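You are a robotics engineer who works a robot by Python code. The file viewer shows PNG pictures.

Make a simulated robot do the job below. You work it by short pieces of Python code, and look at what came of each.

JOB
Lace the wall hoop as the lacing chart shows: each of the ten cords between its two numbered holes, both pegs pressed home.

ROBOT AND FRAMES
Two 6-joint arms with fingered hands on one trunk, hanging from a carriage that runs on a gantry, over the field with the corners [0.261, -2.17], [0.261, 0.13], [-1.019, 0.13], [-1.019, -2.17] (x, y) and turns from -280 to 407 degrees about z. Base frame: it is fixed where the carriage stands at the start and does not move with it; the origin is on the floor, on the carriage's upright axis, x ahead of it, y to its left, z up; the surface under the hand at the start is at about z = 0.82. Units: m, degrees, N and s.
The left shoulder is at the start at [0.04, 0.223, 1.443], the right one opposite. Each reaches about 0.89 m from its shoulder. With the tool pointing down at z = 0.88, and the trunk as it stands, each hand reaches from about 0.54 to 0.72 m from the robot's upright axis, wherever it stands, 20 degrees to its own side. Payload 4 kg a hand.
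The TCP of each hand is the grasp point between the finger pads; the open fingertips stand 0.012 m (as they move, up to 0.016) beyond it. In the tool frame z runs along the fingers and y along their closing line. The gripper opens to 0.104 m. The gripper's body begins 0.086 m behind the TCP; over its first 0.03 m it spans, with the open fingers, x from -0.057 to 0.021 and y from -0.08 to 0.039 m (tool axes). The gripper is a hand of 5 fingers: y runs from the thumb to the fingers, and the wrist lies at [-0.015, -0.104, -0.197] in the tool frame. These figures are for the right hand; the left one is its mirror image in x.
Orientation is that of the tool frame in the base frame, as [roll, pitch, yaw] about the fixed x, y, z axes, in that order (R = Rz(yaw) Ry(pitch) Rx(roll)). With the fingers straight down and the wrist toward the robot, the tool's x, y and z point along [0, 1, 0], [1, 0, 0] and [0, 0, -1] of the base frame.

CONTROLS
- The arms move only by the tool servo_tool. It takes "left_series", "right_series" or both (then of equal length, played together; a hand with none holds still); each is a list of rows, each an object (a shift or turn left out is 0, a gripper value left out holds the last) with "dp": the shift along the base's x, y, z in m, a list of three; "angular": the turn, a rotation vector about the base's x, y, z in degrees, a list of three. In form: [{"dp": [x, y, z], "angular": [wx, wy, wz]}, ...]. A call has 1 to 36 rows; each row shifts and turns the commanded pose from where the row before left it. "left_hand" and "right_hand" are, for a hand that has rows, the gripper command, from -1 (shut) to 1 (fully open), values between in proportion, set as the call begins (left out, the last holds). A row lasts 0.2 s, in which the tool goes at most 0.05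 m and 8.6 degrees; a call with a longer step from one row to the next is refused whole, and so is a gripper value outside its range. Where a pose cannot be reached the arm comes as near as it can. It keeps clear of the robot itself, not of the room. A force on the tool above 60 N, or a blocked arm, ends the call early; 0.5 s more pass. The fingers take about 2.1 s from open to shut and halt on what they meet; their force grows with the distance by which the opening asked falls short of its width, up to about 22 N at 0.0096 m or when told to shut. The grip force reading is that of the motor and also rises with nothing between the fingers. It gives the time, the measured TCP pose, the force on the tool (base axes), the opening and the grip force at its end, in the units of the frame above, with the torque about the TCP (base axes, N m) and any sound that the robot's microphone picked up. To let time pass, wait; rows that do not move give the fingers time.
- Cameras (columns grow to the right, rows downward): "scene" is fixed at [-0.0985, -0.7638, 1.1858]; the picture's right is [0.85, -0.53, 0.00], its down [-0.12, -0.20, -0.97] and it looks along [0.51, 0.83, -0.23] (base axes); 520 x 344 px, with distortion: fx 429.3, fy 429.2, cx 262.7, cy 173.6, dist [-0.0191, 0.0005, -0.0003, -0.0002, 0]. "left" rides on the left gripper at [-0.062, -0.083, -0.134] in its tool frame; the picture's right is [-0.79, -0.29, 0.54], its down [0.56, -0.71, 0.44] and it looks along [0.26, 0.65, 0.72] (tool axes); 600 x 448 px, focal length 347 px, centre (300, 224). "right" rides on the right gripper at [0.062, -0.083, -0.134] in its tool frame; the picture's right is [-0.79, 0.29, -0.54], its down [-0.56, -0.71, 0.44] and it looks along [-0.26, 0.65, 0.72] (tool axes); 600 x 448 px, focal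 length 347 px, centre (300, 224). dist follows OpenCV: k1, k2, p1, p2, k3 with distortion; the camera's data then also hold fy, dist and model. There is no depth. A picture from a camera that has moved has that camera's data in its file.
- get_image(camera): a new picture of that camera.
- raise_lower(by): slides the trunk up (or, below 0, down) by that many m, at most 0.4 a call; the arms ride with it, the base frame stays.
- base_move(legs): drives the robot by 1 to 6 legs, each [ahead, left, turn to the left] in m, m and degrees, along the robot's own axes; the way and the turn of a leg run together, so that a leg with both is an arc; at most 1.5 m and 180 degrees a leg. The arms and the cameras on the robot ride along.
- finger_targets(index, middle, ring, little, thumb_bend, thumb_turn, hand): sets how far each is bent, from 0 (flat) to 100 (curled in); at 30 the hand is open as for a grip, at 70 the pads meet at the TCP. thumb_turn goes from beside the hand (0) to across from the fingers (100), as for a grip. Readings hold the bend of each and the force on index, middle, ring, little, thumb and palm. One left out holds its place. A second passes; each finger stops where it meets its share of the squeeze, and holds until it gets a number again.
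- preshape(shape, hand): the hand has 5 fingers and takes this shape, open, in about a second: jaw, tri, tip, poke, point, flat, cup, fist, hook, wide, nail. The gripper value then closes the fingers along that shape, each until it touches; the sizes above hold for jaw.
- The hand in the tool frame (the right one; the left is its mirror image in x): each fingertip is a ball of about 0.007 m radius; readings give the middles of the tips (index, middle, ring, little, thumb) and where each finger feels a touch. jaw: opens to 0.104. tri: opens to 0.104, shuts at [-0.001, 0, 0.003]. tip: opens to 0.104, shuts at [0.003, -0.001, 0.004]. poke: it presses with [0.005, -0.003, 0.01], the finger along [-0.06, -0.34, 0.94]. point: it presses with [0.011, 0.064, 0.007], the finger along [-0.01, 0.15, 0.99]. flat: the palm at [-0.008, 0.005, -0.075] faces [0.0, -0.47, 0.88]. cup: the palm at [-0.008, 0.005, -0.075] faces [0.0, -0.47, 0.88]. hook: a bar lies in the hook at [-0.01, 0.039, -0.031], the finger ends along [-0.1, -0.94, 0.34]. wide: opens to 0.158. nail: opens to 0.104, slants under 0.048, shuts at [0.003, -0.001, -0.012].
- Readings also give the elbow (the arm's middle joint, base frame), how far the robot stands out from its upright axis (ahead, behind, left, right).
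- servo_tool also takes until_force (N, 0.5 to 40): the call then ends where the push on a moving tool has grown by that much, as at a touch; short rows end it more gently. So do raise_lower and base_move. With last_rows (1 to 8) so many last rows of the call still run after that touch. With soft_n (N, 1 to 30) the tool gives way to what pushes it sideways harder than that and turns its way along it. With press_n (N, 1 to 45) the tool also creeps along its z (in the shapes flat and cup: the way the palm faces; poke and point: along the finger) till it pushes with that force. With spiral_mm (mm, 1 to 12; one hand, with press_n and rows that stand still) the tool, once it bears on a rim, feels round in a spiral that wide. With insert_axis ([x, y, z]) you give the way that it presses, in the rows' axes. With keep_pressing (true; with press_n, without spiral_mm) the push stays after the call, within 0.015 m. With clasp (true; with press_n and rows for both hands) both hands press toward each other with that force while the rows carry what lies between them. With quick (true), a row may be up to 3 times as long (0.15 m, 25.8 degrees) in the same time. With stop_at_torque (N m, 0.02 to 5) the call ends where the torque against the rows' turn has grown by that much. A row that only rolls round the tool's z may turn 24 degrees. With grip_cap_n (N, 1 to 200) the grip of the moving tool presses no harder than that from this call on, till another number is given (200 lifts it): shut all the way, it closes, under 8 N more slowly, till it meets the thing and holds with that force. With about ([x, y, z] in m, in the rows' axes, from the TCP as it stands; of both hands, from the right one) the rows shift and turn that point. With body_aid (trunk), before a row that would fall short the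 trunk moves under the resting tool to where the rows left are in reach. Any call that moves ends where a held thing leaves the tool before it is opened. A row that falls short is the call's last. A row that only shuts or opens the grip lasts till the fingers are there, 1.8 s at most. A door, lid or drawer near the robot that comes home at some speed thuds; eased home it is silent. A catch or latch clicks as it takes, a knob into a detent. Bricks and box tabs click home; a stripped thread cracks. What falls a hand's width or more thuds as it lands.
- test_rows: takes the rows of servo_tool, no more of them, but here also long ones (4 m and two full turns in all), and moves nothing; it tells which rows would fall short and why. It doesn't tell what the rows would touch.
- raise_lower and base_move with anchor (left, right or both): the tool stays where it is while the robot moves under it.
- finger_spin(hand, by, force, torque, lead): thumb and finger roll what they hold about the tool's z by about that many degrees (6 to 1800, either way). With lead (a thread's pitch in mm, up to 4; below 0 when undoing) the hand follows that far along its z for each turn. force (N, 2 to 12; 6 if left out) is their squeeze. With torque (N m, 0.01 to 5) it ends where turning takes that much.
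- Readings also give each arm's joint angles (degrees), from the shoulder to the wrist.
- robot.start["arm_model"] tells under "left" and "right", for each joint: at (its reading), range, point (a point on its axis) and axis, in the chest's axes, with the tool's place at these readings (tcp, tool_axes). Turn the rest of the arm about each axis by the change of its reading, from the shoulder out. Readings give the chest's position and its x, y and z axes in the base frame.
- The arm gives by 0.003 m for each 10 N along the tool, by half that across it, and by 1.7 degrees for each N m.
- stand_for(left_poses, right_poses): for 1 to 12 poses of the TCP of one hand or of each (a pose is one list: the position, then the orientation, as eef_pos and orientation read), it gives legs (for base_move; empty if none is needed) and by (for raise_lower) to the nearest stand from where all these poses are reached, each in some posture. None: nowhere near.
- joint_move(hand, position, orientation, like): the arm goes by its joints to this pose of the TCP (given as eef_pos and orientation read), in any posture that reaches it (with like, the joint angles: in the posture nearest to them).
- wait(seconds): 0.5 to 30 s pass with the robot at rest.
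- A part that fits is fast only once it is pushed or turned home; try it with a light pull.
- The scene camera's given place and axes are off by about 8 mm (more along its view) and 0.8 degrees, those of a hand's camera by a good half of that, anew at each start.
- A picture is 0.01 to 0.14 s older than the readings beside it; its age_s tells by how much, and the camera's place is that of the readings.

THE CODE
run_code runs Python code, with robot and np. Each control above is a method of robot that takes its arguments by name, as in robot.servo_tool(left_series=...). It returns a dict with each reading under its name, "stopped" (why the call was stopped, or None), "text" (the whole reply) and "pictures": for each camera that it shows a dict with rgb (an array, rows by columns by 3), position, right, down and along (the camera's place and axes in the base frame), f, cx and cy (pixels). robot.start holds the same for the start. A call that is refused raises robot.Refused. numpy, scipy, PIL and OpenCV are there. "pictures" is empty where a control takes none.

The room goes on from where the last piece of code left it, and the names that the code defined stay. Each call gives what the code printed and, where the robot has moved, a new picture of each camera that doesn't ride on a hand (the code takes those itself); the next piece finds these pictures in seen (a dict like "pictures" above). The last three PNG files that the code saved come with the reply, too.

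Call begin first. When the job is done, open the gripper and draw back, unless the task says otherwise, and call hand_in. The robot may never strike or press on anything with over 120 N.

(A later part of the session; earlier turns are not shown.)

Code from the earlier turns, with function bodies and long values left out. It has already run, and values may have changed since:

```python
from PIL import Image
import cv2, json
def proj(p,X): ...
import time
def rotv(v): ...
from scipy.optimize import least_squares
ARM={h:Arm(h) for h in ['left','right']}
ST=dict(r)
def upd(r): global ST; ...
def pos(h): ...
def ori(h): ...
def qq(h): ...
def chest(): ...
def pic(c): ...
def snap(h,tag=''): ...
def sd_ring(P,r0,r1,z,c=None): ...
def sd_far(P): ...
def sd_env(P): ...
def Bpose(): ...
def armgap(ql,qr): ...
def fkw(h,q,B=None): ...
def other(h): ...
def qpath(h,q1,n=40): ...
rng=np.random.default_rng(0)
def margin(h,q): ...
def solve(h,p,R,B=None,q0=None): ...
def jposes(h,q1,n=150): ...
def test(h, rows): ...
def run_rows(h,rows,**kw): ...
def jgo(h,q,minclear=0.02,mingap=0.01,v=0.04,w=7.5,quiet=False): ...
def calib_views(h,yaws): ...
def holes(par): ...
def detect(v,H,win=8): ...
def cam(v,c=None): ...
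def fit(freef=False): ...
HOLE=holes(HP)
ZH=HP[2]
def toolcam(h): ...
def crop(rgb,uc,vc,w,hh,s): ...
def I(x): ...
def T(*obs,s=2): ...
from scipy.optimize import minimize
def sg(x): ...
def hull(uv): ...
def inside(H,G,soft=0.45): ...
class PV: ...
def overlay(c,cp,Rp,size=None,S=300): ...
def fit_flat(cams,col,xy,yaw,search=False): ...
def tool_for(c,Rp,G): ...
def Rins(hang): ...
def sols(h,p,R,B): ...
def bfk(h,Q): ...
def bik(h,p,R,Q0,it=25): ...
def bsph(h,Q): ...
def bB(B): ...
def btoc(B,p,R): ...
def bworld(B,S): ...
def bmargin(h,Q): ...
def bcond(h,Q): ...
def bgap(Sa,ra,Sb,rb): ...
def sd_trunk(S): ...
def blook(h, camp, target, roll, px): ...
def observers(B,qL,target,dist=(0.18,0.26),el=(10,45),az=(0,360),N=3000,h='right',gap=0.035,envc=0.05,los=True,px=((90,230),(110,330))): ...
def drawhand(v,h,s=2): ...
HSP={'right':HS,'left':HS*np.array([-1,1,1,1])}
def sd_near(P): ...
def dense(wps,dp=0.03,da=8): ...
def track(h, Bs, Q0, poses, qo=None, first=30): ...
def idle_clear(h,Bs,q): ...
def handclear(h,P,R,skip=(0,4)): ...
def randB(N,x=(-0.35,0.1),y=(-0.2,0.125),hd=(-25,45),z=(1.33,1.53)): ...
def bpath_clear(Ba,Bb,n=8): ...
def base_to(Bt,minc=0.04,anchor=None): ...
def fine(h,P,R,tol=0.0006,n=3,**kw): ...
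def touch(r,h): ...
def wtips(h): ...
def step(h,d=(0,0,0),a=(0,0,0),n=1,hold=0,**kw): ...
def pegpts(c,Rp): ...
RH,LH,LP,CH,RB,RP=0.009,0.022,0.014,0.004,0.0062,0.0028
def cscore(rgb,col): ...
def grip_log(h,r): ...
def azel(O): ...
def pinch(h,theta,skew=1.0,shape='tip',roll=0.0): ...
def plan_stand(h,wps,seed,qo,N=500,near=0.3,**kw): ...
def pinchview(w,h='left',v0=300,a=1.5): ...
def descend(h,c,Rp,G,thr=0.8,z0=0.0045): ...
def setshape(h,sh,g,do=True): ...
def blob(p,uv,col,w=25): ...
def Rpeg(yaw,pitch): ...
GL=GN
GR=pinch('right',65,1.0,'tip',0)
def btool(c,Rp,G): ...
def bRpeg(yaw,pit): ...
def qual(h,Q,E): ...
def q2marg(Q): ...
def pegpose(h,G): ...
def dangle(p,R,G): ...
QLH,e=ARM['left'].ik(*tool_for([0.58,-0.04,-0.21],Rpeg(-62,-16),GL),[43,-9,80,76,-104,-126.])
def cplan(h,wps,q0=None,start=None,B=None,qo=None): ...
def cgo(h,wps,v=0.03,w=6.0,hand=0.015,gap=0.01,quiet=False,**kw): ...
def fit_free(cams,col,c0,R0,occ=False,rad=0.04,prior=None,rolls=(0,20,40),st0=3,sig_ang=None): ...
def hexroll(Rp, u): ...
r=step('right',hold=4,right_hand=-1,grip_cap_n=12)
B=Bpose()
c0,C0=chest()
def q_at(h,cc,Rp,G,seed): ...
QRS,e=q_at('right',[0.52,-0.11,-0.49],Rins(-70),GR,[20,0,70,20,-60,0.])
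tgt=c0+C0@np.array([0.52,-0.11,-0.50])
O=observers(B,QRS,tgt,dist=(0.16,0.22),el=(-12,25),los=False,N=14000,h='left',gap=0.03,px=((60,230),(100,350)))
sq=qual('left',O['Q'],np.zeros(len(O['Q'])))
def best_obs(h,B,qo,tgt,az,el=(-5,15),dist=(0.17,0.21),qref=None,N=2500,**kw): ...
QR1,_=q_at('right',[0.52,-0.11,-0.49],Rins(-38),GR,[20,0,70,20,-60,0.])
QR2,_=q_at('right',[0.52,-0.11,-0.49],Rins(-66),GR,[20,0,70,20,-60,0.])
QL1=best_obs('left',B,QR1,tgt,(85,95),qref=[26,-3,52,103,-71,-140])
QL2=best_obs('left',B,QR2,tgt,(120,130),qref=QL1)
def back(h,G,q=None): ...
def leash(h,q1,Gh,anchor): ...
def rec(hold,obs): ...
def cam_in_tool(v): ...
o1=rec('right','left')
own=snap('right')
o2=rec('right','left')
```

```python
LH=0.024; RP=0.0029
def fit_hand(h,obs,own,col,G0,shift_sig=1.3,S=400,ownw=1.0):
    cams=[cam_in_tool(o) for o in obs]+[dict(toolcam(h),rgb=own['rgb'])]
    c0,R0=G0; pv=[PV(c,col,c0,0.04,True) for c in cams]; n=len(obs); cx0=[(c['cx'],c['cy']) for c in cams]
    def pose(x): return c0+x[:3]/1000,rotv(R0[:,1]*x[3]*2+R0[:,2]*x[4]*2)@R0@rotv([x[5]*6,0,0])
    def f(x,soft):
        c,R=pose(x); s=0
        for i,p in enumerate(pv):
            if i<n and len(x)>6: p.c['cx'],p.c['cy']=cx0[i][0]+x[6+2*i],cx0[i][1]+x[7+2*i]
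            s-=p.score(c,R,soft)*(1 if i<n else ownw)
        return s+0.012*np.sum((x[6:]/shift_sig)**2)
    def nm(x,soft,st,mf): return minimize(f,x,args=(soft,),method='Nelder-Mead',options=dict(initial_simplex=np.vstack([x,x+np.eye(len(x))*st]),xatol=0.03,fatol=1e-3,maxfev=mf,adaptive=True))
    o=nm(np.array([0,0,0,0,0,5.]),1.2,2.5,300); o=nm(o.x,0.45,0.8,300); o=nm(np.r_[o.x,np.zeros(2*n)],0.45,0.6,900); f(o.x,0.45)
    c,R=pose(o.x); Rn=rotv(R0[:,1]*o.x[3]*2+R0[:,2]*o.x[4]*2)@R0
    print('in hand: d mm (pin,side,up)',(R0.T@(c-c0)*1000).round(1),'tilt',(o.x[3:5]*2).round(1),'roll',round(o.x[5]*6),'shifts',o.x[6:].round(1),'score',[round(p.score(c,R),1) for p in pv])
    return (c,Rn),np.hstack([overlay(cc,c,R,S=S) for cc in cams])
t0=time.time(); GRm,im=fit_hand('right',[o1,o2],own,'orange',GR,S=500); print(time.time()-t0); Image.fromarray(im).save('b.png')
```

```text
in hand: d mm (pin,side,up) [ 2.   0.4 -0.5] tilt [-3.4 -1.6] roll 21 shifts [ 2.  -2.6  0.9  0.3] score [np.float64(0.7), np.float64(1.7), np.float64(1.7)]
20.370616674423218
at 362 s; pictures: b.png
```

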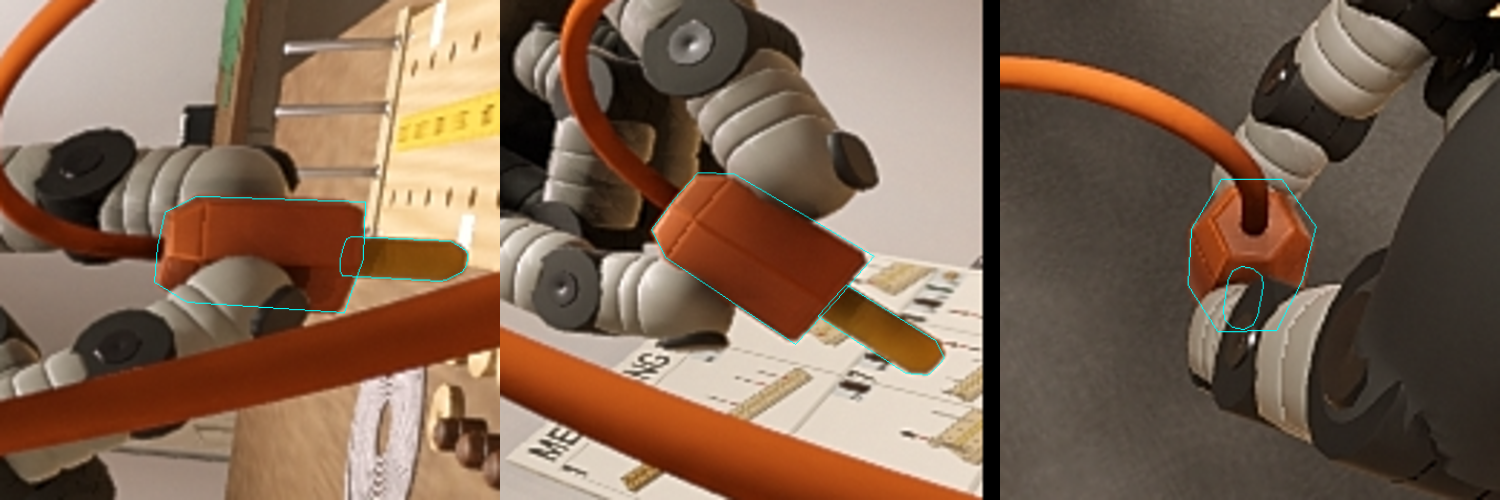

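```python
PLACED={}
def H(k): return HOLE[k-1].copy()
def phi(k): return -18.0*(k-1)
def ins_pose(k,hang,G,up=0.0,d=(0,0)):
    return tool_for(H(k)+[d[0],d[1],LH/2+up],Rins(hang),G)
def hand_gap(h,P,R,k=None):
    Hs=HSP[h]; W=P+Hs[:,:3]@R.T; d=sd_env(W)-Hs[:,3]; d[[0,4]]=9; dp=9
    for j in PLACED:
        if j!=k: dp=min(dp,(sd_ring(W,-1,0.009,ZH+0.032,H(j)[:2])-Hs[:,3]).min())
    return d.min(),dp,(sd_far(W)-Hs[:,3]).min()
def hang_table(h,k,G,up=0.0):
    for rel in range(-90,91,15):
        g=hand_gap(h,*ins_pose(k,phi(k)+rel,G,up),k); print(rel,np.round(np.array(g)*1000).astype(int).tolist(),end='; ')
    print()
hang_table('right',8,GRm)
hang=phi(8)+5
wps=[ins_pose(8,hang,GRm,0.09),ins_pose(8,hang,GRm,0.0)]
Bi,q0,sc=plan_stand('right',wps,[5,5,90,0,-60,30.],QL2,x=(-0.35,-0.1),y=(-0.2,0.12),hd=(-30,25),z=(1.40,1.52))
q_hov,_=solve('right',*ins_pose(8,hang,GRm,0.02),Bi,q0)
O=observers(Bi,q_hov,H(8)+[0,0,0.012],dist=(0.19,0.27),el=(12,45),N=8000,h='left',gap=0.03,envc=0.04,los=False); print(len(O['Q']),np.histogram(O['az'],18,(0,360))[0])
```

```text
-90 [14, 9000, 143]; -75 [10, 9000, 134]; -60 [9, 9000, 127]; -45 [9, 9000, 118]; -30 [11, 9000, 108]; -15 [16, 9000, 91]; 0 [16, 9000, 78]; 15 [16, 9000, 71]; 30 [15, 9000, 69]; 45 [14, 9000, 74]; 60 [14, 9000, 70]; 75 [14, 9000, 68]; 90 [14, 9000, 70]; 
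stand [-0.276  0.038 16.111  1.467] score 1.0 [-22.   4. 111. -18. -53.  79.] [-19.   3.  90. -24. -36.  87.] [25.983, 0.082, 0.108, 0.108, 2.983]
Traceback (most recent call last):
  File "code62", line 21, in <module>
    O=observers(Bi,q_hov,H(8)+[0,0,0.012],dist=(0.19,0.27),el=(12,45),N=8000,h='left',gap=0.03,envc=0.04,los=False); print(len(O['Q']),np.histogram(O['az'],18,(0,360))[0])
                                                                                                                               ~^^^^^
TypeError: 'NoneType' object is not subscriptable
at 362 s; pictures: none, as the robot has not moved
```

```python
def track2(h,Bs,Q0,P,R):
    # P[k],R[k]: per-sample poses
    Q=np.array(Q0,float); N=len(Q); sc=np.full(N,9.); Qs=[]
    for k in range(len(P)):
        i=np.where(sc>0)[0]
        if not len(i): return sc,None
        Qn,E=bik(h,*btoc(Bs[i],P[k][i],R[k][i]),Q[i],25 if k==0 else 8); S,r=bsph(h,Qn)
        s=np.minimum.reduce([bmargin(h,Qn)/18,bcond(h,Qn)/0.055,q2marg(Qn)/10,(sd_env(bworld(Bs[i],S[:,:11]))-r[:11]).min(1)/0.06,(-Qn[:,4]-8)/20])
        s[E>4e-4]=-9
        if k: s[np.abs(Qn-Q[i]).max(1)>30]=-9
        sc[i]=np.minimum(sc[i],s); Q[i]=Qn; Qs.append(Q.copy())
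    return sc,np.array(Qs)
def plan_insert(h,k,G,rels,N=1500,qo=None,pref=None,top=8,up=0.0,**kw):
    rels=np.array(rels,float); gaps=np.array([hand_gap(h,*ins_pose(k,phi(k)+r,G,up),k) for r in rels])
    j=rng.integers(len(rels),size=N); hang=phi(k)+rels[j]; Bs=randB(N,**kw); Bs[:N//20]=Bpose()
    Rp=bRpeg(hang,np.full(N,90.)); PR=[btool(H(k)+[0,0,LH/2+u],Rp,G) for u in (0.09,0.045,0.0)]
    sc,Qs=track2(h,Bs,np.tile([10,5,85,20,-60,0.],(N,1)),[x[0] for x in PR],[x[1] for x in PR])
    sc=np.minimum.reduce([sc,gaps[j,2]/0.02,0.6+gaps[j,1]/0.01])
    if qo is not None: sc=np.minimum(sc,idle_clear(other(h),Bs,qo)/0.05)
    s2=np.minimum(sc,1)-0.4*np.linalg.norm((Bs-Bpose())*[1,1,0.006,0.5],axis=1)-(0 if pref is None else 0.003*np.abs(rels[j]-pref))
    return [dict(B=Bs[i],hang=hang[i],rel=rels[j[i]],sc=sc[i],Q=Qs[:,i],gap=gaps[j[i]]) for i in np.argsort(-s2)[:top] if sc[i]>0]
C_=plan_insert('right',8,GRm,range(30,75,10),qo=QL2,x=(-0.4,-0.1),y=(-0.25,0.0),hd=(-30,15),z=(1.40,1.52))
for c in C_:
    O=observers(c['B'],c['Q'][1],H(8)+[0,0,0.012],dist=(0.19,0.27),el=(12,45),N=2500,h='left',gap=0.03,envc=0.04,los=False,az=(0,200))
    c['O']=O; print(c['B'].round(2),c['rel'],c['sc'].round(2),c['Q'][2].round(),None if O is None else np.histogram(O['az'],10,(0,200))[0])
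```

```text
[-0.27  0.   -0.13  1.51] 70.0 1.16 [ 11.   3.  65.  44. -58. -29.] [0 0 0 0 0 3 0 0 0 0]
[-0.27  0.   -0.13  1.51] 60.0 1.2 [  7.   2.  70.  39. -53. -19.] [0 0 0 0 0 5 0 0 0 0]
[-0.27  0.   -0.13  1.51] 70.0 1.16 [ 11.   3.  65.  44. -58. -29.] [0 0 0 0 1 2 0 0 0 0]
[-0.27  0.   -0.13  1.51] 70.0 1.16 [ 11.   3.  65.  44. -58. -29.] [0 0 0 0 0 6 0 0 0 0]
[-0.27  0.   -0.13  1.51] 70.0 1.16 [ 11.   3.  65.  44. -58. -29.] [0 0 0 0 0 3 2 0 0 0]
[-0.27  0.   -0.13  1.51] 70.0 1.16 [ 11.   3.  65.  44. -58. -29.] [0 0 0 0 0 1 0 0 0 0]
[-0.27  0.   -0.13  1.51] 60.0 1.2 [  7.   2.  70.  39. -53. -19.] [0 0 0 0 0 3 0 0 0 0]
[-0.27  0.   -0.13  1.51] 70.0 1.16 [ 11.   3.  65.  44. -58. -29.] None
at 362 s; pictures: none, as the robot has not moved
```

```python
Bi=np.array([-0.29,-0.07,0,1.49]); hang=phi(8)+65
q_up,e=solve('right',*ins_pose(8,hang,GRm,0.09),Bi,[11,3,65,44,-58,-29.]); q_hov,e=solve('right',*ins_pose(8,hang,GRm,0.02),Bi,q_up); print(q_up,q_hov,e)
QLo=best_obs('left',Bi,q_hov,H(8)+[0,0,0.012],(60,160),el=(15,40),dist=(0.19,0.26),N=8000,envc=0.04)
base_to(Bi)
jgo('right',q_up,v=0.02,w=5); print(qpath('left',QLo)[1:]); jgo('left',QLo,v=0.02,w=5)
cgo('right',[ins_pose(8,hang,GRm,0.019)],v=0.015)
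o=rec('right','left'); own=snap('right')
Image.fromarray(np.hstack([o['rgb'],own['rgb']])).resize((1800,672)).save('a.png')
```

```text
[  7.0044  -8.0499  88.7356  25.0092 -70.6256 -10.2144] [  9.4565  -6.4308  73.2299  29.4752 -58.9668 -16.7666] 1.751328592611188e-07
left [  16.   -3.   47.  109.  -59. -127.] 0.71 123.0 22.0 0.206 [515. 332.]
base [-0.29  -0.069 -0.138  1.49 ] clear 0.096
right jgo None q [  7.   -8.1  88.8  24.9 -70.6 -10.2] dq 0.1 t 366.4
(array([0.0537, 0.0726]), np.float64(0.039713046765644536))
left jgo None q [  15.8   -3.2   47.4  109.3  -59.1 -126.6] dq 0.8 t 368.3
right cgo None err [1.5 1.7 1.1] q [  9.8  -6.5  73.   29.6 -59.3 -17.1] dq 0.5
at 371 s; pictures: scene, a.png
```

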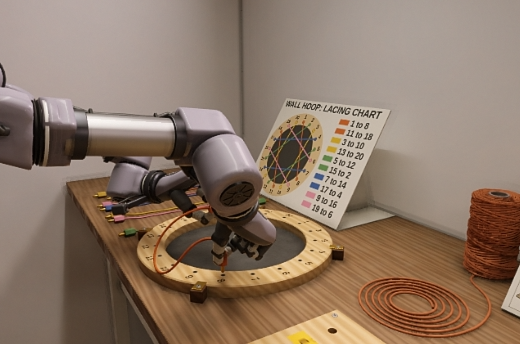

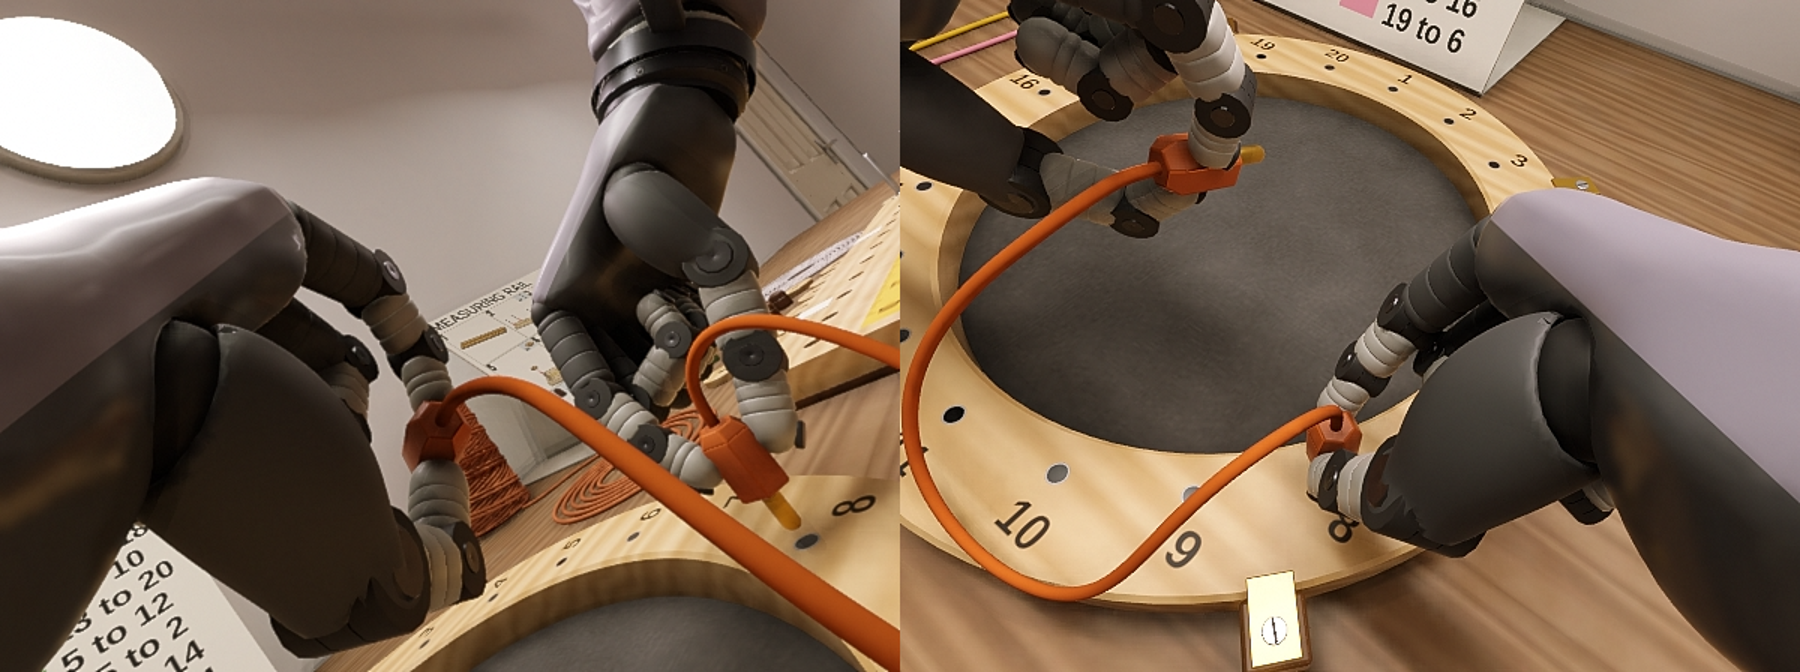

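```python
def locate(v,verbose=True):
    d={k:uv for k,uv in detect(v,HOLE,5).items() if k+1 not in PLACED}; c=cam(v); tc=toolcam(v['h'])
    Rc=np.array([c['right'],c['down'],c['along']]).T; Rt=np.array([tc['right'],tc['down'],tc['along']]).T
    R0=Rc@Rt.T; p0=c['position']-R0@tc['position']
    def camx(x):
        R=rotv(x[3:]*0.08)@R0; p=p0+x[:3]*0.0007; M=R@Rt
        return dict(c,position=p+R@tc['position'],right=M[:,0],down=M[:,1],along=M[:,2]),p,R
    if len(d)==0: return p0,R0,c,0
    ks=list(d); uv=np.array(list(d.values()))
    def res(x):
        e=(proj(camx(x)[0],HOLE[ks])-uv).ravel()/0.3
        return np.r_[np.sign(e)*np.sqrt(2*(np.sqrt(1+e*e)-1)),x]
    s=least_squares(res,np.zeros(6)); cc,p,R=camx(s.x); e=proj(cc,HOLE[ks])-uv
    if verbose: print('locate',v['h'],[k+1 for k in ks],'med px',np.median(np.linalg.norm(e,axis=1)).round(2),'vs reading mm',((p-v['tp'])*1000).round(1))
    return p,R,cc,len(ks)
def tip_of(p,R,G): return p+R@(G[0]+G[1][:,0]*(LH/2+LP))
p,R,cc,n=locate(own); print('own',(tip_of(p,R,GRm)-H(8))*1000,'reading',(tip_of(own['tp'],own['tR'],GRm)-H(8))*1000)
pl,Rl,cl,n=locate(o)
def sideview(c,p,R,G,k,S=600,size=110):
    ctr=H(k)+[0,0,0.015]; uv=proj(c,ctr); s=max(1,S//size); im,f,_=crop(c['rgb'],uv[0],uv[1],size,size,s)
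    if G is not None:
        for P_ in pegpts(p+R@G[0],R@G[1]@rotv([30,0,0])): cv2.polylines(im,[np.round(f(hull(proj(c,P_)))).astype(np.int32)],True,(0,255,255),1)
    a=np.linspace(0,2*np.pi,24); cv2.polylines(im,[np.round(f(proj(c,H(k)+0.0035*np.c_[np.cos(a),np.sin(a),0*a]))).astype(np.int32)],True,(0,255,0),1)
    return im
Image.fromarray(sideview(cl,p,R,GRm,8,S=880)).save('a.png')
```

```text
locate right [1, 2, 3, 10, 11, 14, 16, 19] med px 0.15 vs reading mm [-0.8 -0.6  0.3]
own [0.6497 0.7247 6.4758] reading [1.4801 1.3265 6.2246]
locate left [8] med px 0.11 vs reading mm [-1.2  0.2 -1.5]
at 371 s; pictures: a.png
```

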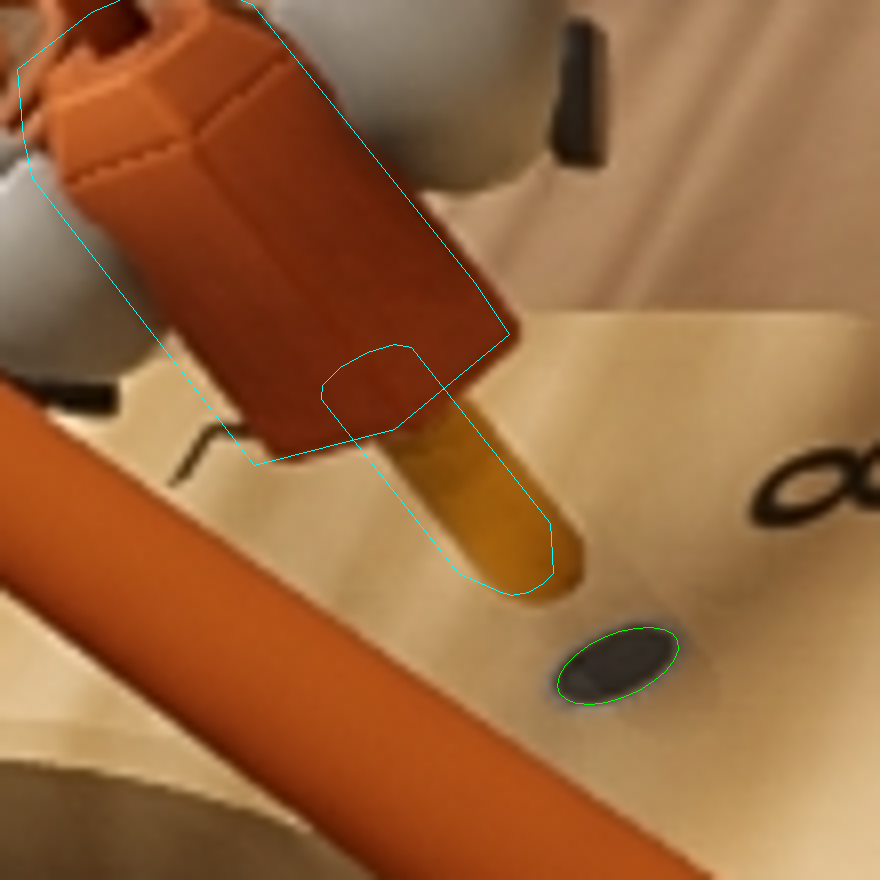

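```python
out=[]
def depth(h,G): return (ZH-tip_of(pos(h),ori(h),G)[2])*1000
for k in range(9):
    r=step('right',[0,0,-0.002 if k else -0.004],hold=2)
    print(round(depth('right',GRm),1),r['right_mean force'],r['right_finger forces'],r['right_grip_width'],[l for l in touch(r,'right') if 'touch' not in l])
    if k in(1,3,5,7): out.append(sideview(dict(cl,rgb=pic('left')['rgb']),None,None,None,8,S=330))
    if np.linalg.norm(r['right_mean force'])>3.5: break
out.append(sideview(dict(cl,rgb=pic('left')['rgb']),None,None,None,8,S=330))
Image.fromarray(np.hstack(out)).save('a.png')
```

```text
-2.7 [0.24, -0.08, 0.08] [11.0, 0.0, 0.0, 0.1, 10.9, 0.0] 0.0099 []
-0.3 [0.36, 0.04, -0.09] [10.9, 0.1, 0.0, 0.0, 10.9, 0.0] 0.0099 []
2.8 [0.26, -0.13, 0.73] [11.1, 0.0, 0.0, 0.0, 11.1, 0.1] 0.0099 []
2.8 [-0.1, -0.03, 1.9] [11.3, 0.0, 0.0, 0.0, 11.4, 0.0] 0.0099 []
6.4 [-0.1, -0.01, 1.58] [11.6, 0.0, 0.0, 0.0, 11.2, 0.0] 0.0099 []
7.5 [0.45, -0.83, 3.39] [11.3, 0.0, 0.1, 0.0, 12.0, 0.1] 0.01 []
at 376 s; pictures: scene, a.png
```

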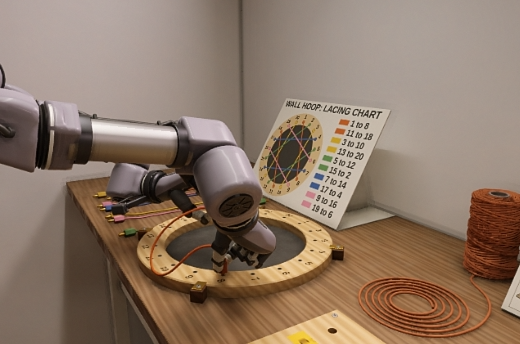

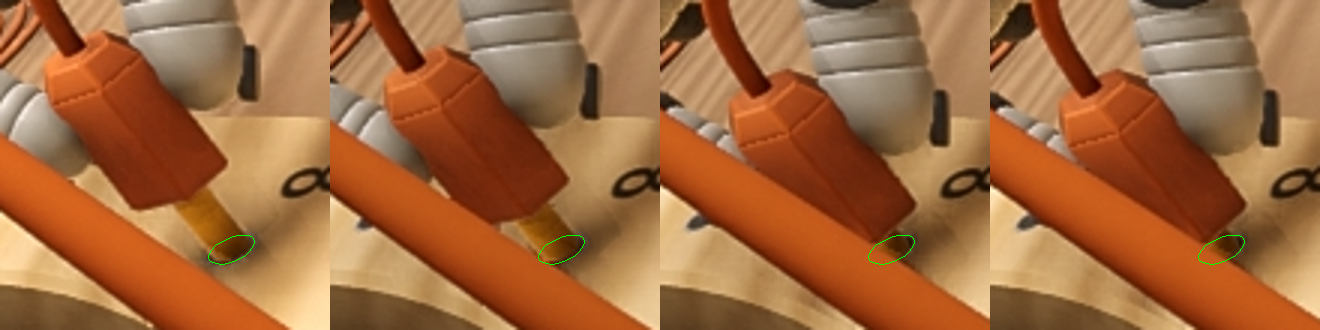

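```python
KEYS=set(ST.keys())
def extra(r): return {k:r[k] for k in r if k not in KEYS and 'allow' not in k and 'mean force' not in k and 'touch' not in k}
out=[]
for k in range(9):
    r=step('right',[0,0,-0.0012],hold=2)
    print(round(depth('right',GRm),1),r['right_mean force'],r['right_finger forces'],r['right_grip_width'],extra(r))
    if k%2==1: out.append(sideview(dict(cl,rgb=pic('left')['rgb']),None,None,None,8,S=330))
    if np.linalg.norm(r['right_mean force'])>12: break
out.append(sideview(dict(cl,rgb=pic('left')['rgb']),None,None,None,8,S=330))
Image.fromarray(np.hstack(out)).save('a.png'); print(r['text'][-900:])
```

```text
8.0 [0.11, -0.66, 4.42] [11.5, 0.0, 0.0, 0.0, 12.0, 0.1] 0.01 {}
9.6 [-0.92, -0.97, 6.3] [11.4, 0.0, 0.0, 0.0, 12.2, 0.1] 0.01 {}
9.7 [0.18, -0.85, 6.45] [11.4, 0.1, 0.0, 0.0, 12.6, 0.1] 0.01 {}
10.5 [-0.97, -0.87, 7.36] [11.5, 0.1, 0.1, 0.1, 12.6, 0.0] 0.01 {}
13.3 [-0.15, -0.61, 5.51] [11.5, 0.0, 0.0, 0.0, 12.1, 0.1] 0.01 {}
14.4 [-0.46, -0.13, 5.62] [11.7, 0.1, 0.0, 0.0, 12.0, 0.0] 0.01 {'heard': 'snap'}
15.6 [-1.14, -0.13, 6.76] [11.5, 0.1, 0.1, 0.0, 12.7, 0.0] 0.0106 {}
16.5 [-0.6, -0.44, 7.13] [11.7, 0.0, 0.0, 0.0, 12.8, 0.0] 0.0114 {}
16.0 [-1.11, -1.18, 8.22] [11.6, 0.1, 0.0, 0.0, 13.3, 0.0] 0.0119 {}
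_mean force: [-1.11, -1.18, 8.22]
right_moment: [0.02, 0.02, 0.02]
right_grip_width: 0.0119
right_gripper_force: 12.1
right_shape: tip
right_bend: [68.0, 100.0, 100.0, 100.0, 65.0, 100.0]
right_finger forces: [11.6, 0.1, 0.0, 0.0, 13.3, 0.0]
right_fingertips: [[0.0067, 0.0094, 0.0037], [-0.0094, -0.0022, -0.0593], [-0.027, -0.0039, -0.0645], [-0.0436, -0.007, -0.0708], [-0.0003, -0.0146, 0.0035]]
right_touch: [[0.005, 0.0064, 0.0028], -, -, -, [0.001, -0.0094, 0.0032]]
right_joint angles: [11.5, -6.0, 0.0, 66.5, 31.8, -55.2, -20.0]
right_elbow: [-0.1507, -0.2559, 1.1604]
right joints allow a turn about the tool's z of: [20.0, -40.0]
trunk travel left (down, up): [-0.743, 0.057]
robot x, y, heading: [-0.2896, -0.0694, -0.0]
stands out: [0.546, 0.094, 0.281, 0.284]
chest position: [-0.2902, -0.069, 1.4905]
chest axes: [[1.0, -0.0024, 0.0003], [0.0024, 1.0, -0.0002], [-0.0003, 0.0002, 1.0]]
at 383 s; pictures: scene, a.png
```

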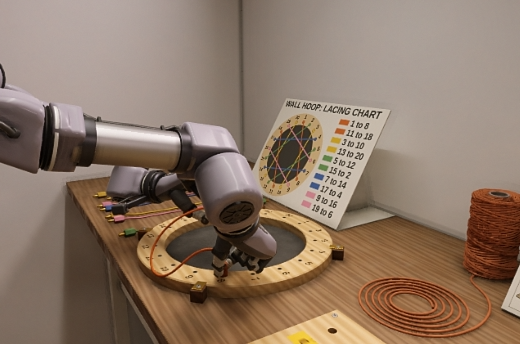

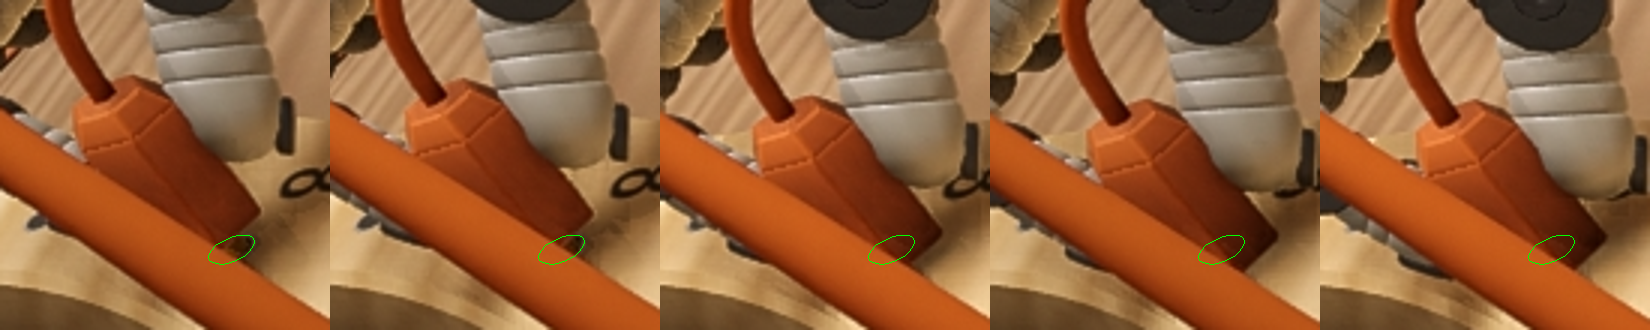

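```python
for k in range(8):
    r=step('right',[0,0,0.0007],hold=2); print(round(depth('right',GRm),1),r['right_mean force'],extra(r))
    if r['right_mean force'][2]<-1.8: break
r=step('right',[0,0,-0.001],hold=1)
r=step('right',hold=4,right_hand=-0.45); print(extra(r))
im1=sideview(dict(cl,rgb=pic('left')['rgb']),None,None,None,8,S=550)
r=step('right',-0.05*ori('right')[:,2]+[0,0,0.02],n=6); PLACED[8]='orange'
v=snap('left'); own=snap('right'); p,R,cc,n=locate(own)
def seatview(c,k,S=400):
    return overlay(c,H(k)+[0,0,LH/2],Rins(0),S=S)
Image.fromarray(np.hstack([im1,seatview(dict(cl,rgb=v['rgb']),8,550),seatview(cc,8,550)])).save('a.png')
```

```text
16.0 [-1.54, -1.1, 7.86] {}
15.7 [0.87, -0.74, 5.42] {}
15.6 [0.77, -0.42, 3.59] {}
15.5 [0.82, -0.52, 2.44] {}
15.5 [0.69, -0.59, 2.56] {}
15.2 [1.44, -0.81, 0.54] {}
15.7 [1.62, -1.17, -1.0] {}
14.2 [2.05, -1.42, -2.72] {}
{}
locate right [1, 2, 9, 10, 11, 15, 18, 19, 20] med px 0.14 vs reading mm [ 0.7  0.8 -1.1]
at 393 s; pictures: scene, a.png
```

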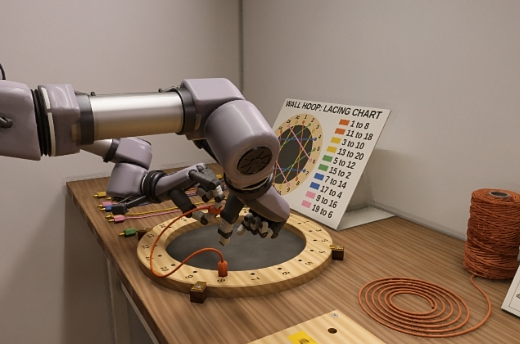

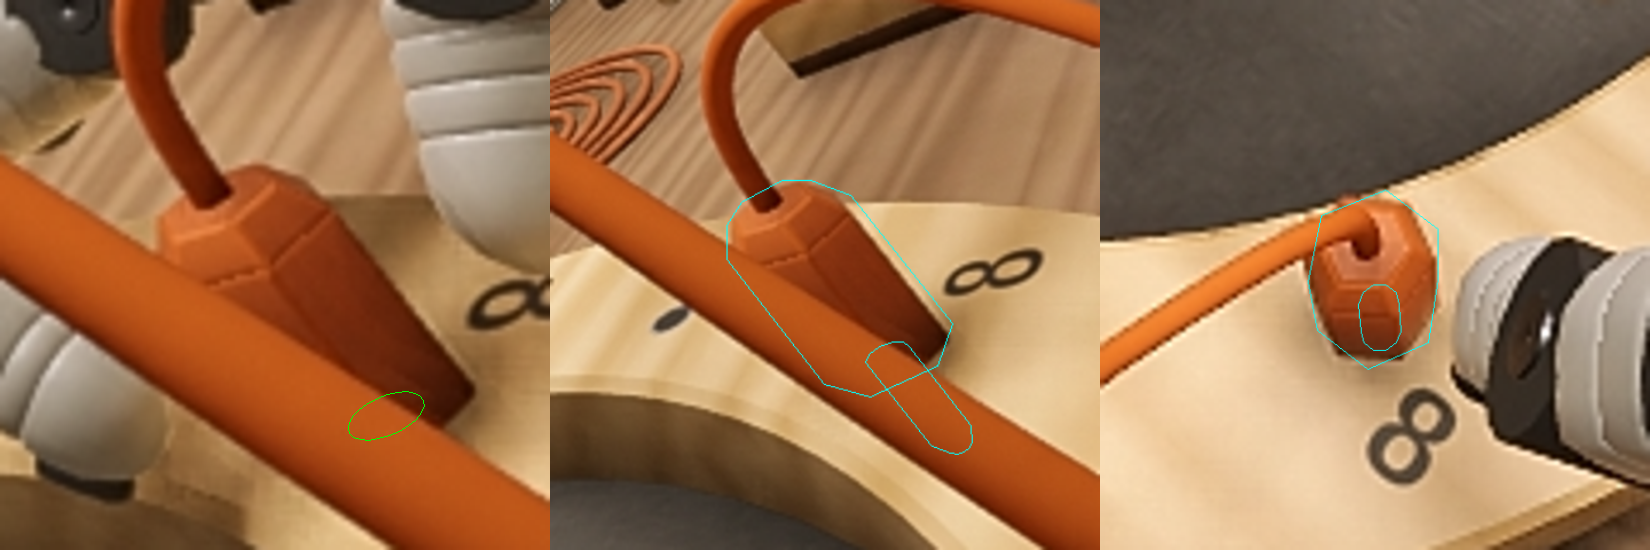

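```python
step('right',[0,-0.03,0.05],n=3)
QRW=np.array([12,12,95,40,-75,-40.])
jgo('right',QRW)
top8=H(8)+[0,0,LH]
QS1,_=q_at('left',[0.52,0.11,-0.49],Rins(38),GL,[20,0,70,20,-60,0.]); QS2,_=q_at('left',[0.52,0.11,-0.49],Rins(66),GL,[20,0,70,20,-60,0.]); print(QS1,QS2,q2marg(np.array([QS1,QS2])))
print(leash('left',QS1,GL,top8),qpath('left',QS1)[1:],armgap(QS1,QL1),armgap(QS2,QL2),armgap(QS2,QL1))
step('left',[0,0.02,0.05],n=3)
jgo('left',QS1,v=0.025,w=6); jgo('right',QL1); o1=rec('left','right'); own=snap('left')
jgo('left',QS2,v=0.025,w=6); jgo('right',QL2); o2=rec('left','right')
GLm,im=fit_hand('left',[o1,o2],own,'orange',GL,S=500); Image.fromarray(im).save('b.png'); grip_log('left',ST)
hang_table('left',1,GLm,0.005)
```

```text
right jgo None q [ 12.1  12.1  94.9  40.  -75.4 -40. ] dq 0.4 t 395.7
[ 29.3782  -0.2947  63.5392  45.9222 -90.3124 -29.0874] [ 14.5729  -1.7446  84.7806  38.2996 -75.6379  -4.2985] [16.7561 11.7529]
0.25007318088679964 (array([0.0538, 0.073 ]), np.float64(0.19822910362306972)) 0.03492196340201789 0.05423116354788361 0.055422754320578645
left jgo None q [ 29.2  -0.3  64.2  45.9 -90.8 -28.8] dq 0.7 t 400.4
right jgo None q [  31.2   -4.    50.2   99.   -81.4 -151.5] dq 1.3 t 403.9
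left jgo None q [ 14.4  -1.6  84.9  38.4 -75.6  -4.4] dq 0.2 t 405.8
right jgo None q [  17.9   -3.8   52.7  122.7  -67.7 -142.5] dq 1.3 t 407.5
in hand: d mm (pin,side,up) [ 0.6  1.5 -0.6] tilt [-4.6 -1.3] roll 38 shifts [-1.6  1.  -0.3 -0.7] score [np.float64(3.0), np.float64(6.3), np.float64(1.8)]
t 408.0 w 0.01 gf 5.7 ff [5.3, 0.0, 0.0, 0.1, 5.2, 0.1] F [0.32, 0.23, 0.14] [-0.007   0.0104 -0.0126] [ 0.     -0.0147 -0.0128] ['left_touch: [[-0.0049, 0.0057, -0.0119], -, -, -, [-0.0021, -0.0103, -0.0125]]'] None
-90 [-6, 209, 41]; -75 [-6, 217, 28]; -60 [-6, 222, 6]; -45 [-6, 230, -5]; -30 [-10, 241, -10]; -15 [-8, 252, -8]; 0 [-4, 260, -2]; 15 [-5, 266, -5]; 30 [-3, 269, -3]; 45 [-3, 260, 5]; 60 [-5, 251, 16]; 75 [-6, 242, 31]; 90 [-6, 236, 37];
at 408 s; pictures: scene, b.png
```

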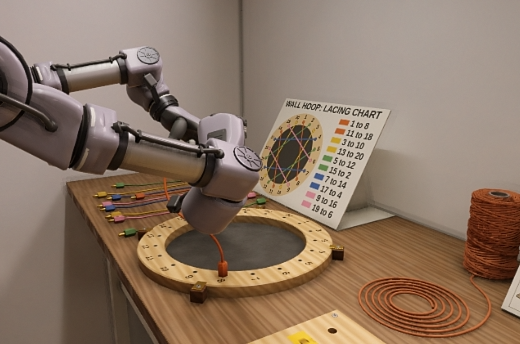

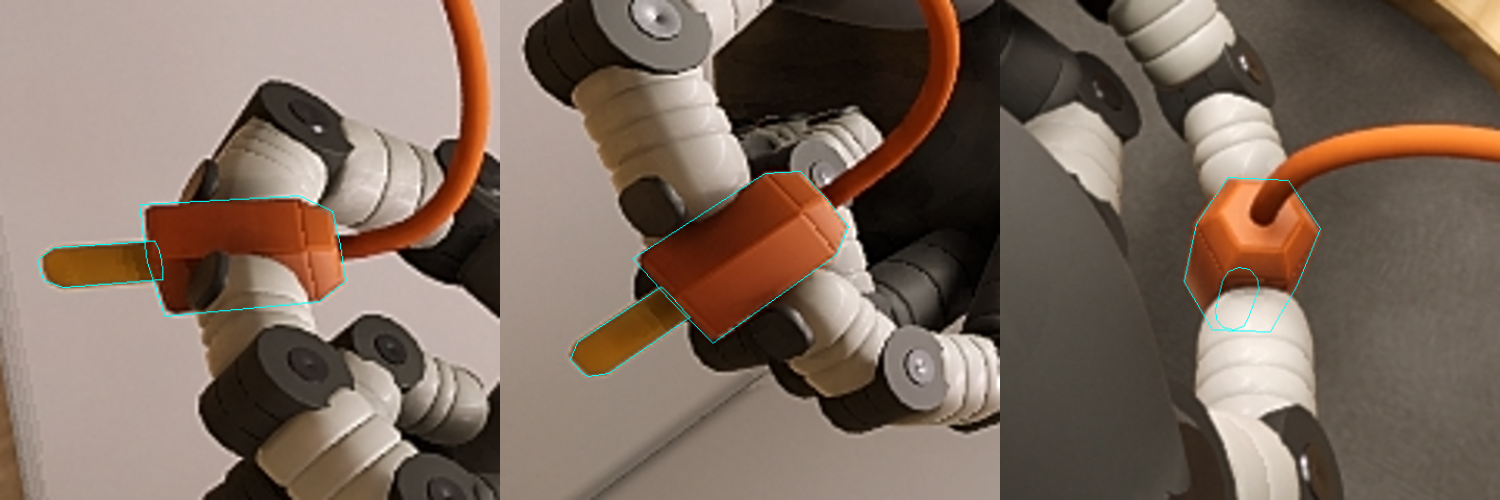

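```python
def pivot(G,deg):
    # grip after the peg has turned about the pinch line toward the tool's z
    g0=np.array([G[0][0],G[0][1],G[0][2]]); return g0,G[1]@rotv([0,deg,0])
for dg in (0,8,22):
    print('pivot',dg); hang_table('left',1,pivot(GLm,dg),0.0)
GLp=pivot(GLm,22)
C_=plan_insert('left',1,GLp,[70,80,90],qo=QRW,x=(-0.3,0.0),y=(-0.3,0.05),hd=(-25,25),z=(1.40,1.52),top=6)
for c in C_:
    q,e=solve('left',*ins_pose(1,c['hang'],GLm,0.015),c['B'],c['Q'][1])
    O=observers(c['B'],q,H(1)+[0,0,0.012],dist=(0.19,0.27),el=(12,45),N=2500,h='right',gap=0.03,envc=0.04,los=False,az=(170,300))
    c['O']=O; print(c['B'].round(2),c['rel'],c['sc'].round(2),c['Q'][2].round(),q.round(),None if O is None else len(O['az']))
```

```text
pivot 0
-90 [-11, 209, 38]; -75 [-11, 217, 25]; -60 [-11, 222, 4]; -45 [-11, 230, -8]; -30 [-12, 241, -12]; -15 [-11, 252, -10]; 0 [-7, 260, -5]; 15 [-7, 266, -7]; 30 [-5, 269, -5]; 45 [-5, 260, 2]; 60 [-8, 251, 14]; 75 [-11, 242, 29]; 90 [-11, 236, 35]; 
pivot 8
-90 [-5, 210, 38]; -75 [-5, 218, 29]; -60 [-5, 222, 14]; -45 [-5, 229, 6]; -30 [-5, 239, 3]; -15 [-5, 250, 6]; 0 [-3, 259, 3]; 15 [-1, 265, 0]; 30 [0, 268, 2]; 45 [-2, 259, 9]; 60 [-5, 250, 20]; 75 [-5, 242, 34]; 90 [-5, 235, 36]; 
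pivot 22
-90 [4, 215, 38]; -75 [4, 219, 39]; -60 [4, 221, 33]; -45 [4, 227, 30]; -30 [4, 235, 30]; -15 [4, 246, 23]; 0 [5, 258, 18]; 15 [7, 265, 16]; 30 [7, 267, 17]; 45 [6, 255, 23]; 60 [5, 240, 33]; 75 [4, 229, 37]; 90 [4, 223, 38]; 
[-0.18 -0.14 -7.24  1.46] 80.0 1.13 [ 28.  -2.  44.  17. -39.   4.] [ 35.   6.  33.  57. -45. -15.] None
[ -0.21  -0.14 -13.56   1.47] 90.0 1.28 [ 26.   2.  44.   9. -34.  23.] [ 27.  10.  43.  53. -37.   1.] None
[ -0.18  -0.06 -14.23   1.44] 70.0 1.04 [ 25.  -2.  53.  17. -45.   2.] [ 30.   6.  45.  52. -51. -10.] None
[ -0.17  -0.12 -12.02   1.46] 90.0 1.07 [ 20.  -3.  53.   2. -37.  27.] [ 20.   5.  56.  43. -38.  10.] None
[ -0.19  -0.13 -14.86   1.47] 90.0 1.36 [ 21.   1.  51.   6. -35.  27.] [ 21.   9.  52.  49. -37.   8.] None
[ -0.18  -0.09 -18.72   1.48] 70.0 1.24 [ 23.   5.  48.  27. -39.  -2.] [ 34.  13.  28.  68. -46. -25.] None
at 408 s; pictures: none, as the robot has not moved
```

```python
C_=plan_insert('left',1,GLp,[65,75],qo=QRW,x=(-0.22,-0.05),y=(-0.06,0.06),hd=(-25,0),z=(1.40,1.5),top=10,N=1500)
for c in C_:
    q,e=solve('left',*ins_pose(1,c['hang'],GLm,0.015),c['B'],c['Q'][1])
    O=observers(c['B'],q,H(1)+[0,0,0.012],dist=(0.2,0.32),el=(12,45),N=2000,h='right',gap=0.03,envc=0.03,los=False,az=(180,270))
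    c['O']=O; print(c['B'].round(2),c['rel'],c['sc'].round(2),c['Q'][2].round(),q.round(),None if O is None else len(O['az']))
```

```text
[ -0.19  -0.05 -16.04   1.45] 75.0 1.13 [ 25.  -2.  52.  13. -42.  11.] [ 28.   6.  48.  50. -46.  -3.] None
[ -0.18  -0.04 -14.44   1.46] 65.0 1.02 [ 31.  -3.  40.  23. -40.  -7.] [ 42.   5.  19.  61. -46. -27.] 7
[ -0.19  -0.03 -16.54   1.47] 75.0 1.03 [ 29.  -4.  41.  12. -35.  11.] [ 33.   4.  35.  54. -40. -10.] 2
[ -0.22  -0.01 -18.63   1.45] 75.0 1.03 [ 33.  -2.  38.  11. -35.  13.] [ 38.   5.  30.  55. -39. -10.] None
[ -0.22  -0.04 -21.87   1.46] 75.0 1.18 [ 28.   2.  43.  16. -36.  12.] [ 33.  10.  35.  59. -40. -10.] None
[ -0.19  -0.05 -20.01   1.46] 65.0 1.29 [ 26.   3.  49.  26. -43.  -3.] [ 37.  11.  28.  64. -49. -23.] None
[ -0.19  -0.04 -19.3    1.46] 65.0 1.25 [ 27.   1.  47.  23. -42.  -3.] [ 39.   9.  25.  63. -47. -25.] None
[ -0.19  -0.05 -19.91   1.49] 75.0 1.03 [ 26.   1.  40.  18. -31.   8.] [ 37.  10.  20.  70. -38. -26.] None
[ -0.16  -0.05 -14.29   1.44] 65.0 1.02 [ 22.  -3.  58.  19. -48.  -3.] [ 27.   5.  49.  52. -54. -12.] 17
[ -0.19  -0.02 -19.84   1.46] 75.0 1.15 [ 25.  -2.  47.  11. -37.  15.] [ 27.   6.  44.  52. -41.  -4.] None
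at 408 s; pictures: none, as the robot has not moved
```

```python
import itertools
def base_to(Bt,minc=0.04,leash=None,lmax=0.30,extra_f=None):
    B0=Bpose(); Bt=np.array(Bt,float); best=None
    for order in itertools.permutations('xtz'):
        B=B0.copy(); c=9
        for o in order:
            Bn=B.copy(); ix={'x':[0,1],'t':[2],'z':[3]}[o]; Bn[ix]=Bt[ix]; c=min(c,bpath_clear(B,Bn))
            for s in np.linspace(0,1,6):
                Bs=B+(Bn-B)*s
                if leash is not None:
                    h,G,anc=leash; p,R=fkw(h,qq(h),Bs); c=min(c,minc+lmax-np.linalg.norm(p+R@G[0]-0.012*(R@G[1])[:,0]-anc))
                if extra_f is not None: c=min(c,extra_f(Bs))
            B=Bn
        if best is None or c>best[0]+1e-3: best=(c,order)
    if best[0]<minc: raise RuntimeError(f'base path clearance {best}')
    for o in best[1]:
        B=Bpose(); r=None
        if o=='z' and abs(Bt[3]-B[3])>0.004: r=robot.raise_lower(by=float(Bt[3]-B[3]))
        if o=='t' and abs(Bt[2]-B[2])>0.7: r=robot.base_move(legs=[[0,0,float(Bt[2]-B[2])]])
        if o=='x' and np.linalg.norm(Bt[:2]-B[:2])>0.005:
            d=rotv([0,0,-B[2]])[:2,:2]@(Bt[:2]-B[:2]); r=robot.base_move(legs=[[float(d[0]),float(d[1]),0]])
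        if r is not None:
            upd(r)
            if r['stopped']: raise RuntimeError('base stopped: '+str(r['stopped']))
    print('base',Bpose().round(3),'clear',round(best[0],3))
Bi=np.array([-0.14,-0.03,-12,1.44]); hang=68
q_hov,e=solve('left',*ins_pose(1,hang,GLm,0.018),Bi,[27,5,49,52,-54,-12.]); q2_,e2=solve('left',*ins_pose(1,hang,GLp,0.0),Bi,q_hov); print(q_hov,q2_,e,e2)
QRo=best_obs('right',Bi,q_hov,H(1)+[0,0,0.012],(180,270),el=(12,45),dist=(0.2,0.3),N=6000,envc=0.03)
jgo('right',QRW)
base_to(Bi,leash=('left',GLm,top8))
cgo('left',[ins_pose(1,hang,GLm,0.06),ins_pose(1,hang,GLm,0.02)],v=0.015,hand=0.005)
print(qpath('right',QRo)[1:]); jgo('right',QRo)
o=rec('left','right'); own=snap('left')
p,R,cc,n=locate(own); print('own',(tip_of(p,R,GLm)-H(1))*1000,'reading',(tip_of(own['tp'],own['tR'],GLm)-H(1))*1000)
pl,Rl,cl,n=locate(o)
Image.fromarray(np.hstack([o['rgb'],own['rgb']])).resize((1800,672)).save('a.png'); Image.fromarray(sideview(cl,p,R,GLm,1,S=800,size=100)).save('b.png')
```

```text
[ 23.0839  -0.2797  57.2635  44.1686 -54.1283  -4.9473] [ 19.9183  -8.5039  60.5383  11.4036 -47.9588   1.4813] 4.2210457835539113e-07 1.8466173821493927e-05
right [  23.   -3.   55.   91.  -55. -142.] 0.71 238.0 14.0 0.258 [110. 130.]
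right jgo None q [ 11.8  12.3  95.6  40.  -75.3 -39.7] dq 0.6 t 410.9
base [ -0.14   -0.03  -12.017   1.44 ] clear 0.053
left cgo None err [-0.1  0.3  0.2] q [ 22.4  -0.4  58.5  43.8 -54.3  -4.3] dq 0.4
(array([0.0339, 0.0166]), np.float64(0.11494681408738727))
Traceback (most recent call last):
  File "code72", line 33, in <module>
    print(qpath('right',QRo)[1:]); jgo('right',QRo)
                                   ~~~^^^^^^^^^^^^^
  File "code15", line 20, in jgo
    if cl.min()<minclear or g<mingap: raise RuntimeError(f'jgo clearance {cl} gap {g}')
                                      ^^^^^^^^^^^^^^^^^^^^^^^^^^^^^^^^^^^^^^^^^^^^^^^^^
RuntimeError: jgo clearance [0.0339 0.0166] gap 0.11494681408738727
at 418 s; pictures: scene
```

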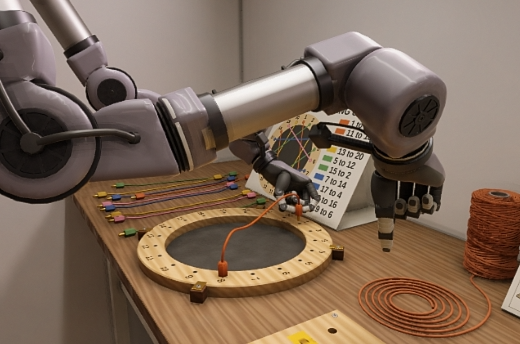

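```python
def via_up(h,q,up=0.07,**kw):
    p,R=fkw(h,q)
    if qpath(h,q)[1].min()>0.05: return jgo(h,q,**kw)
    qm,e=solve(h,p+[0,0,up],R,None,q); jgo(h,qm,**kw); return cgo(h,[(p,R)])
QRo=best_obs('right',Bpose(),qq('left'),H(1)+[0,0,0.012],(200,280),el=(24,45),dist=(0.2,0.3),N=8000,envc=0.05)
via_up('right',QRo)
o=rec('left','right'); own=snap('left')
p,R,cc,n=locate(own); print('own',(tip_of(p,R,GLm)-H(1))*1000,'reading',(tip_of(own['tp'],own['tR'],GLm)-H(1))*1000)
pl,Rl,cl,n=locate(o)
Image.fromarray(np.hstack([o['rgb'],own['rgb']])).resize((1800,672)).save('a.png'); Image.fromarray(sideview(cl,p,R,GLm,1,S=800,size=100)).save('b.png')
```

```text
right [ 30.  -4.  48.  80. -55. -71.] 0.69 238.0 33.0 0.279 [110. 335.]
right jgo None q [ 24.2  -5.7  70.6  67.7 -58.9 -52.2] dq 0.2 t 422.1
right cgo None err [1.  1.6 1.1] q [ 30.5  -3.8  48.4  79.9 -54.9 -70.8] dq 0.4
locate left [2, 3, 4] med px 0.08 vs reading mm [-1.5  0.2 -0.5]
own [-1.4094  0.2849  5.5736] reading [0.1115 0.0719 6.0922]
locate right [1, 2, 20] med px 0.28 vs reading mm [-0.3 -0.7  0.3]
at 424 s; pictures: scene, a.png, b.png
```

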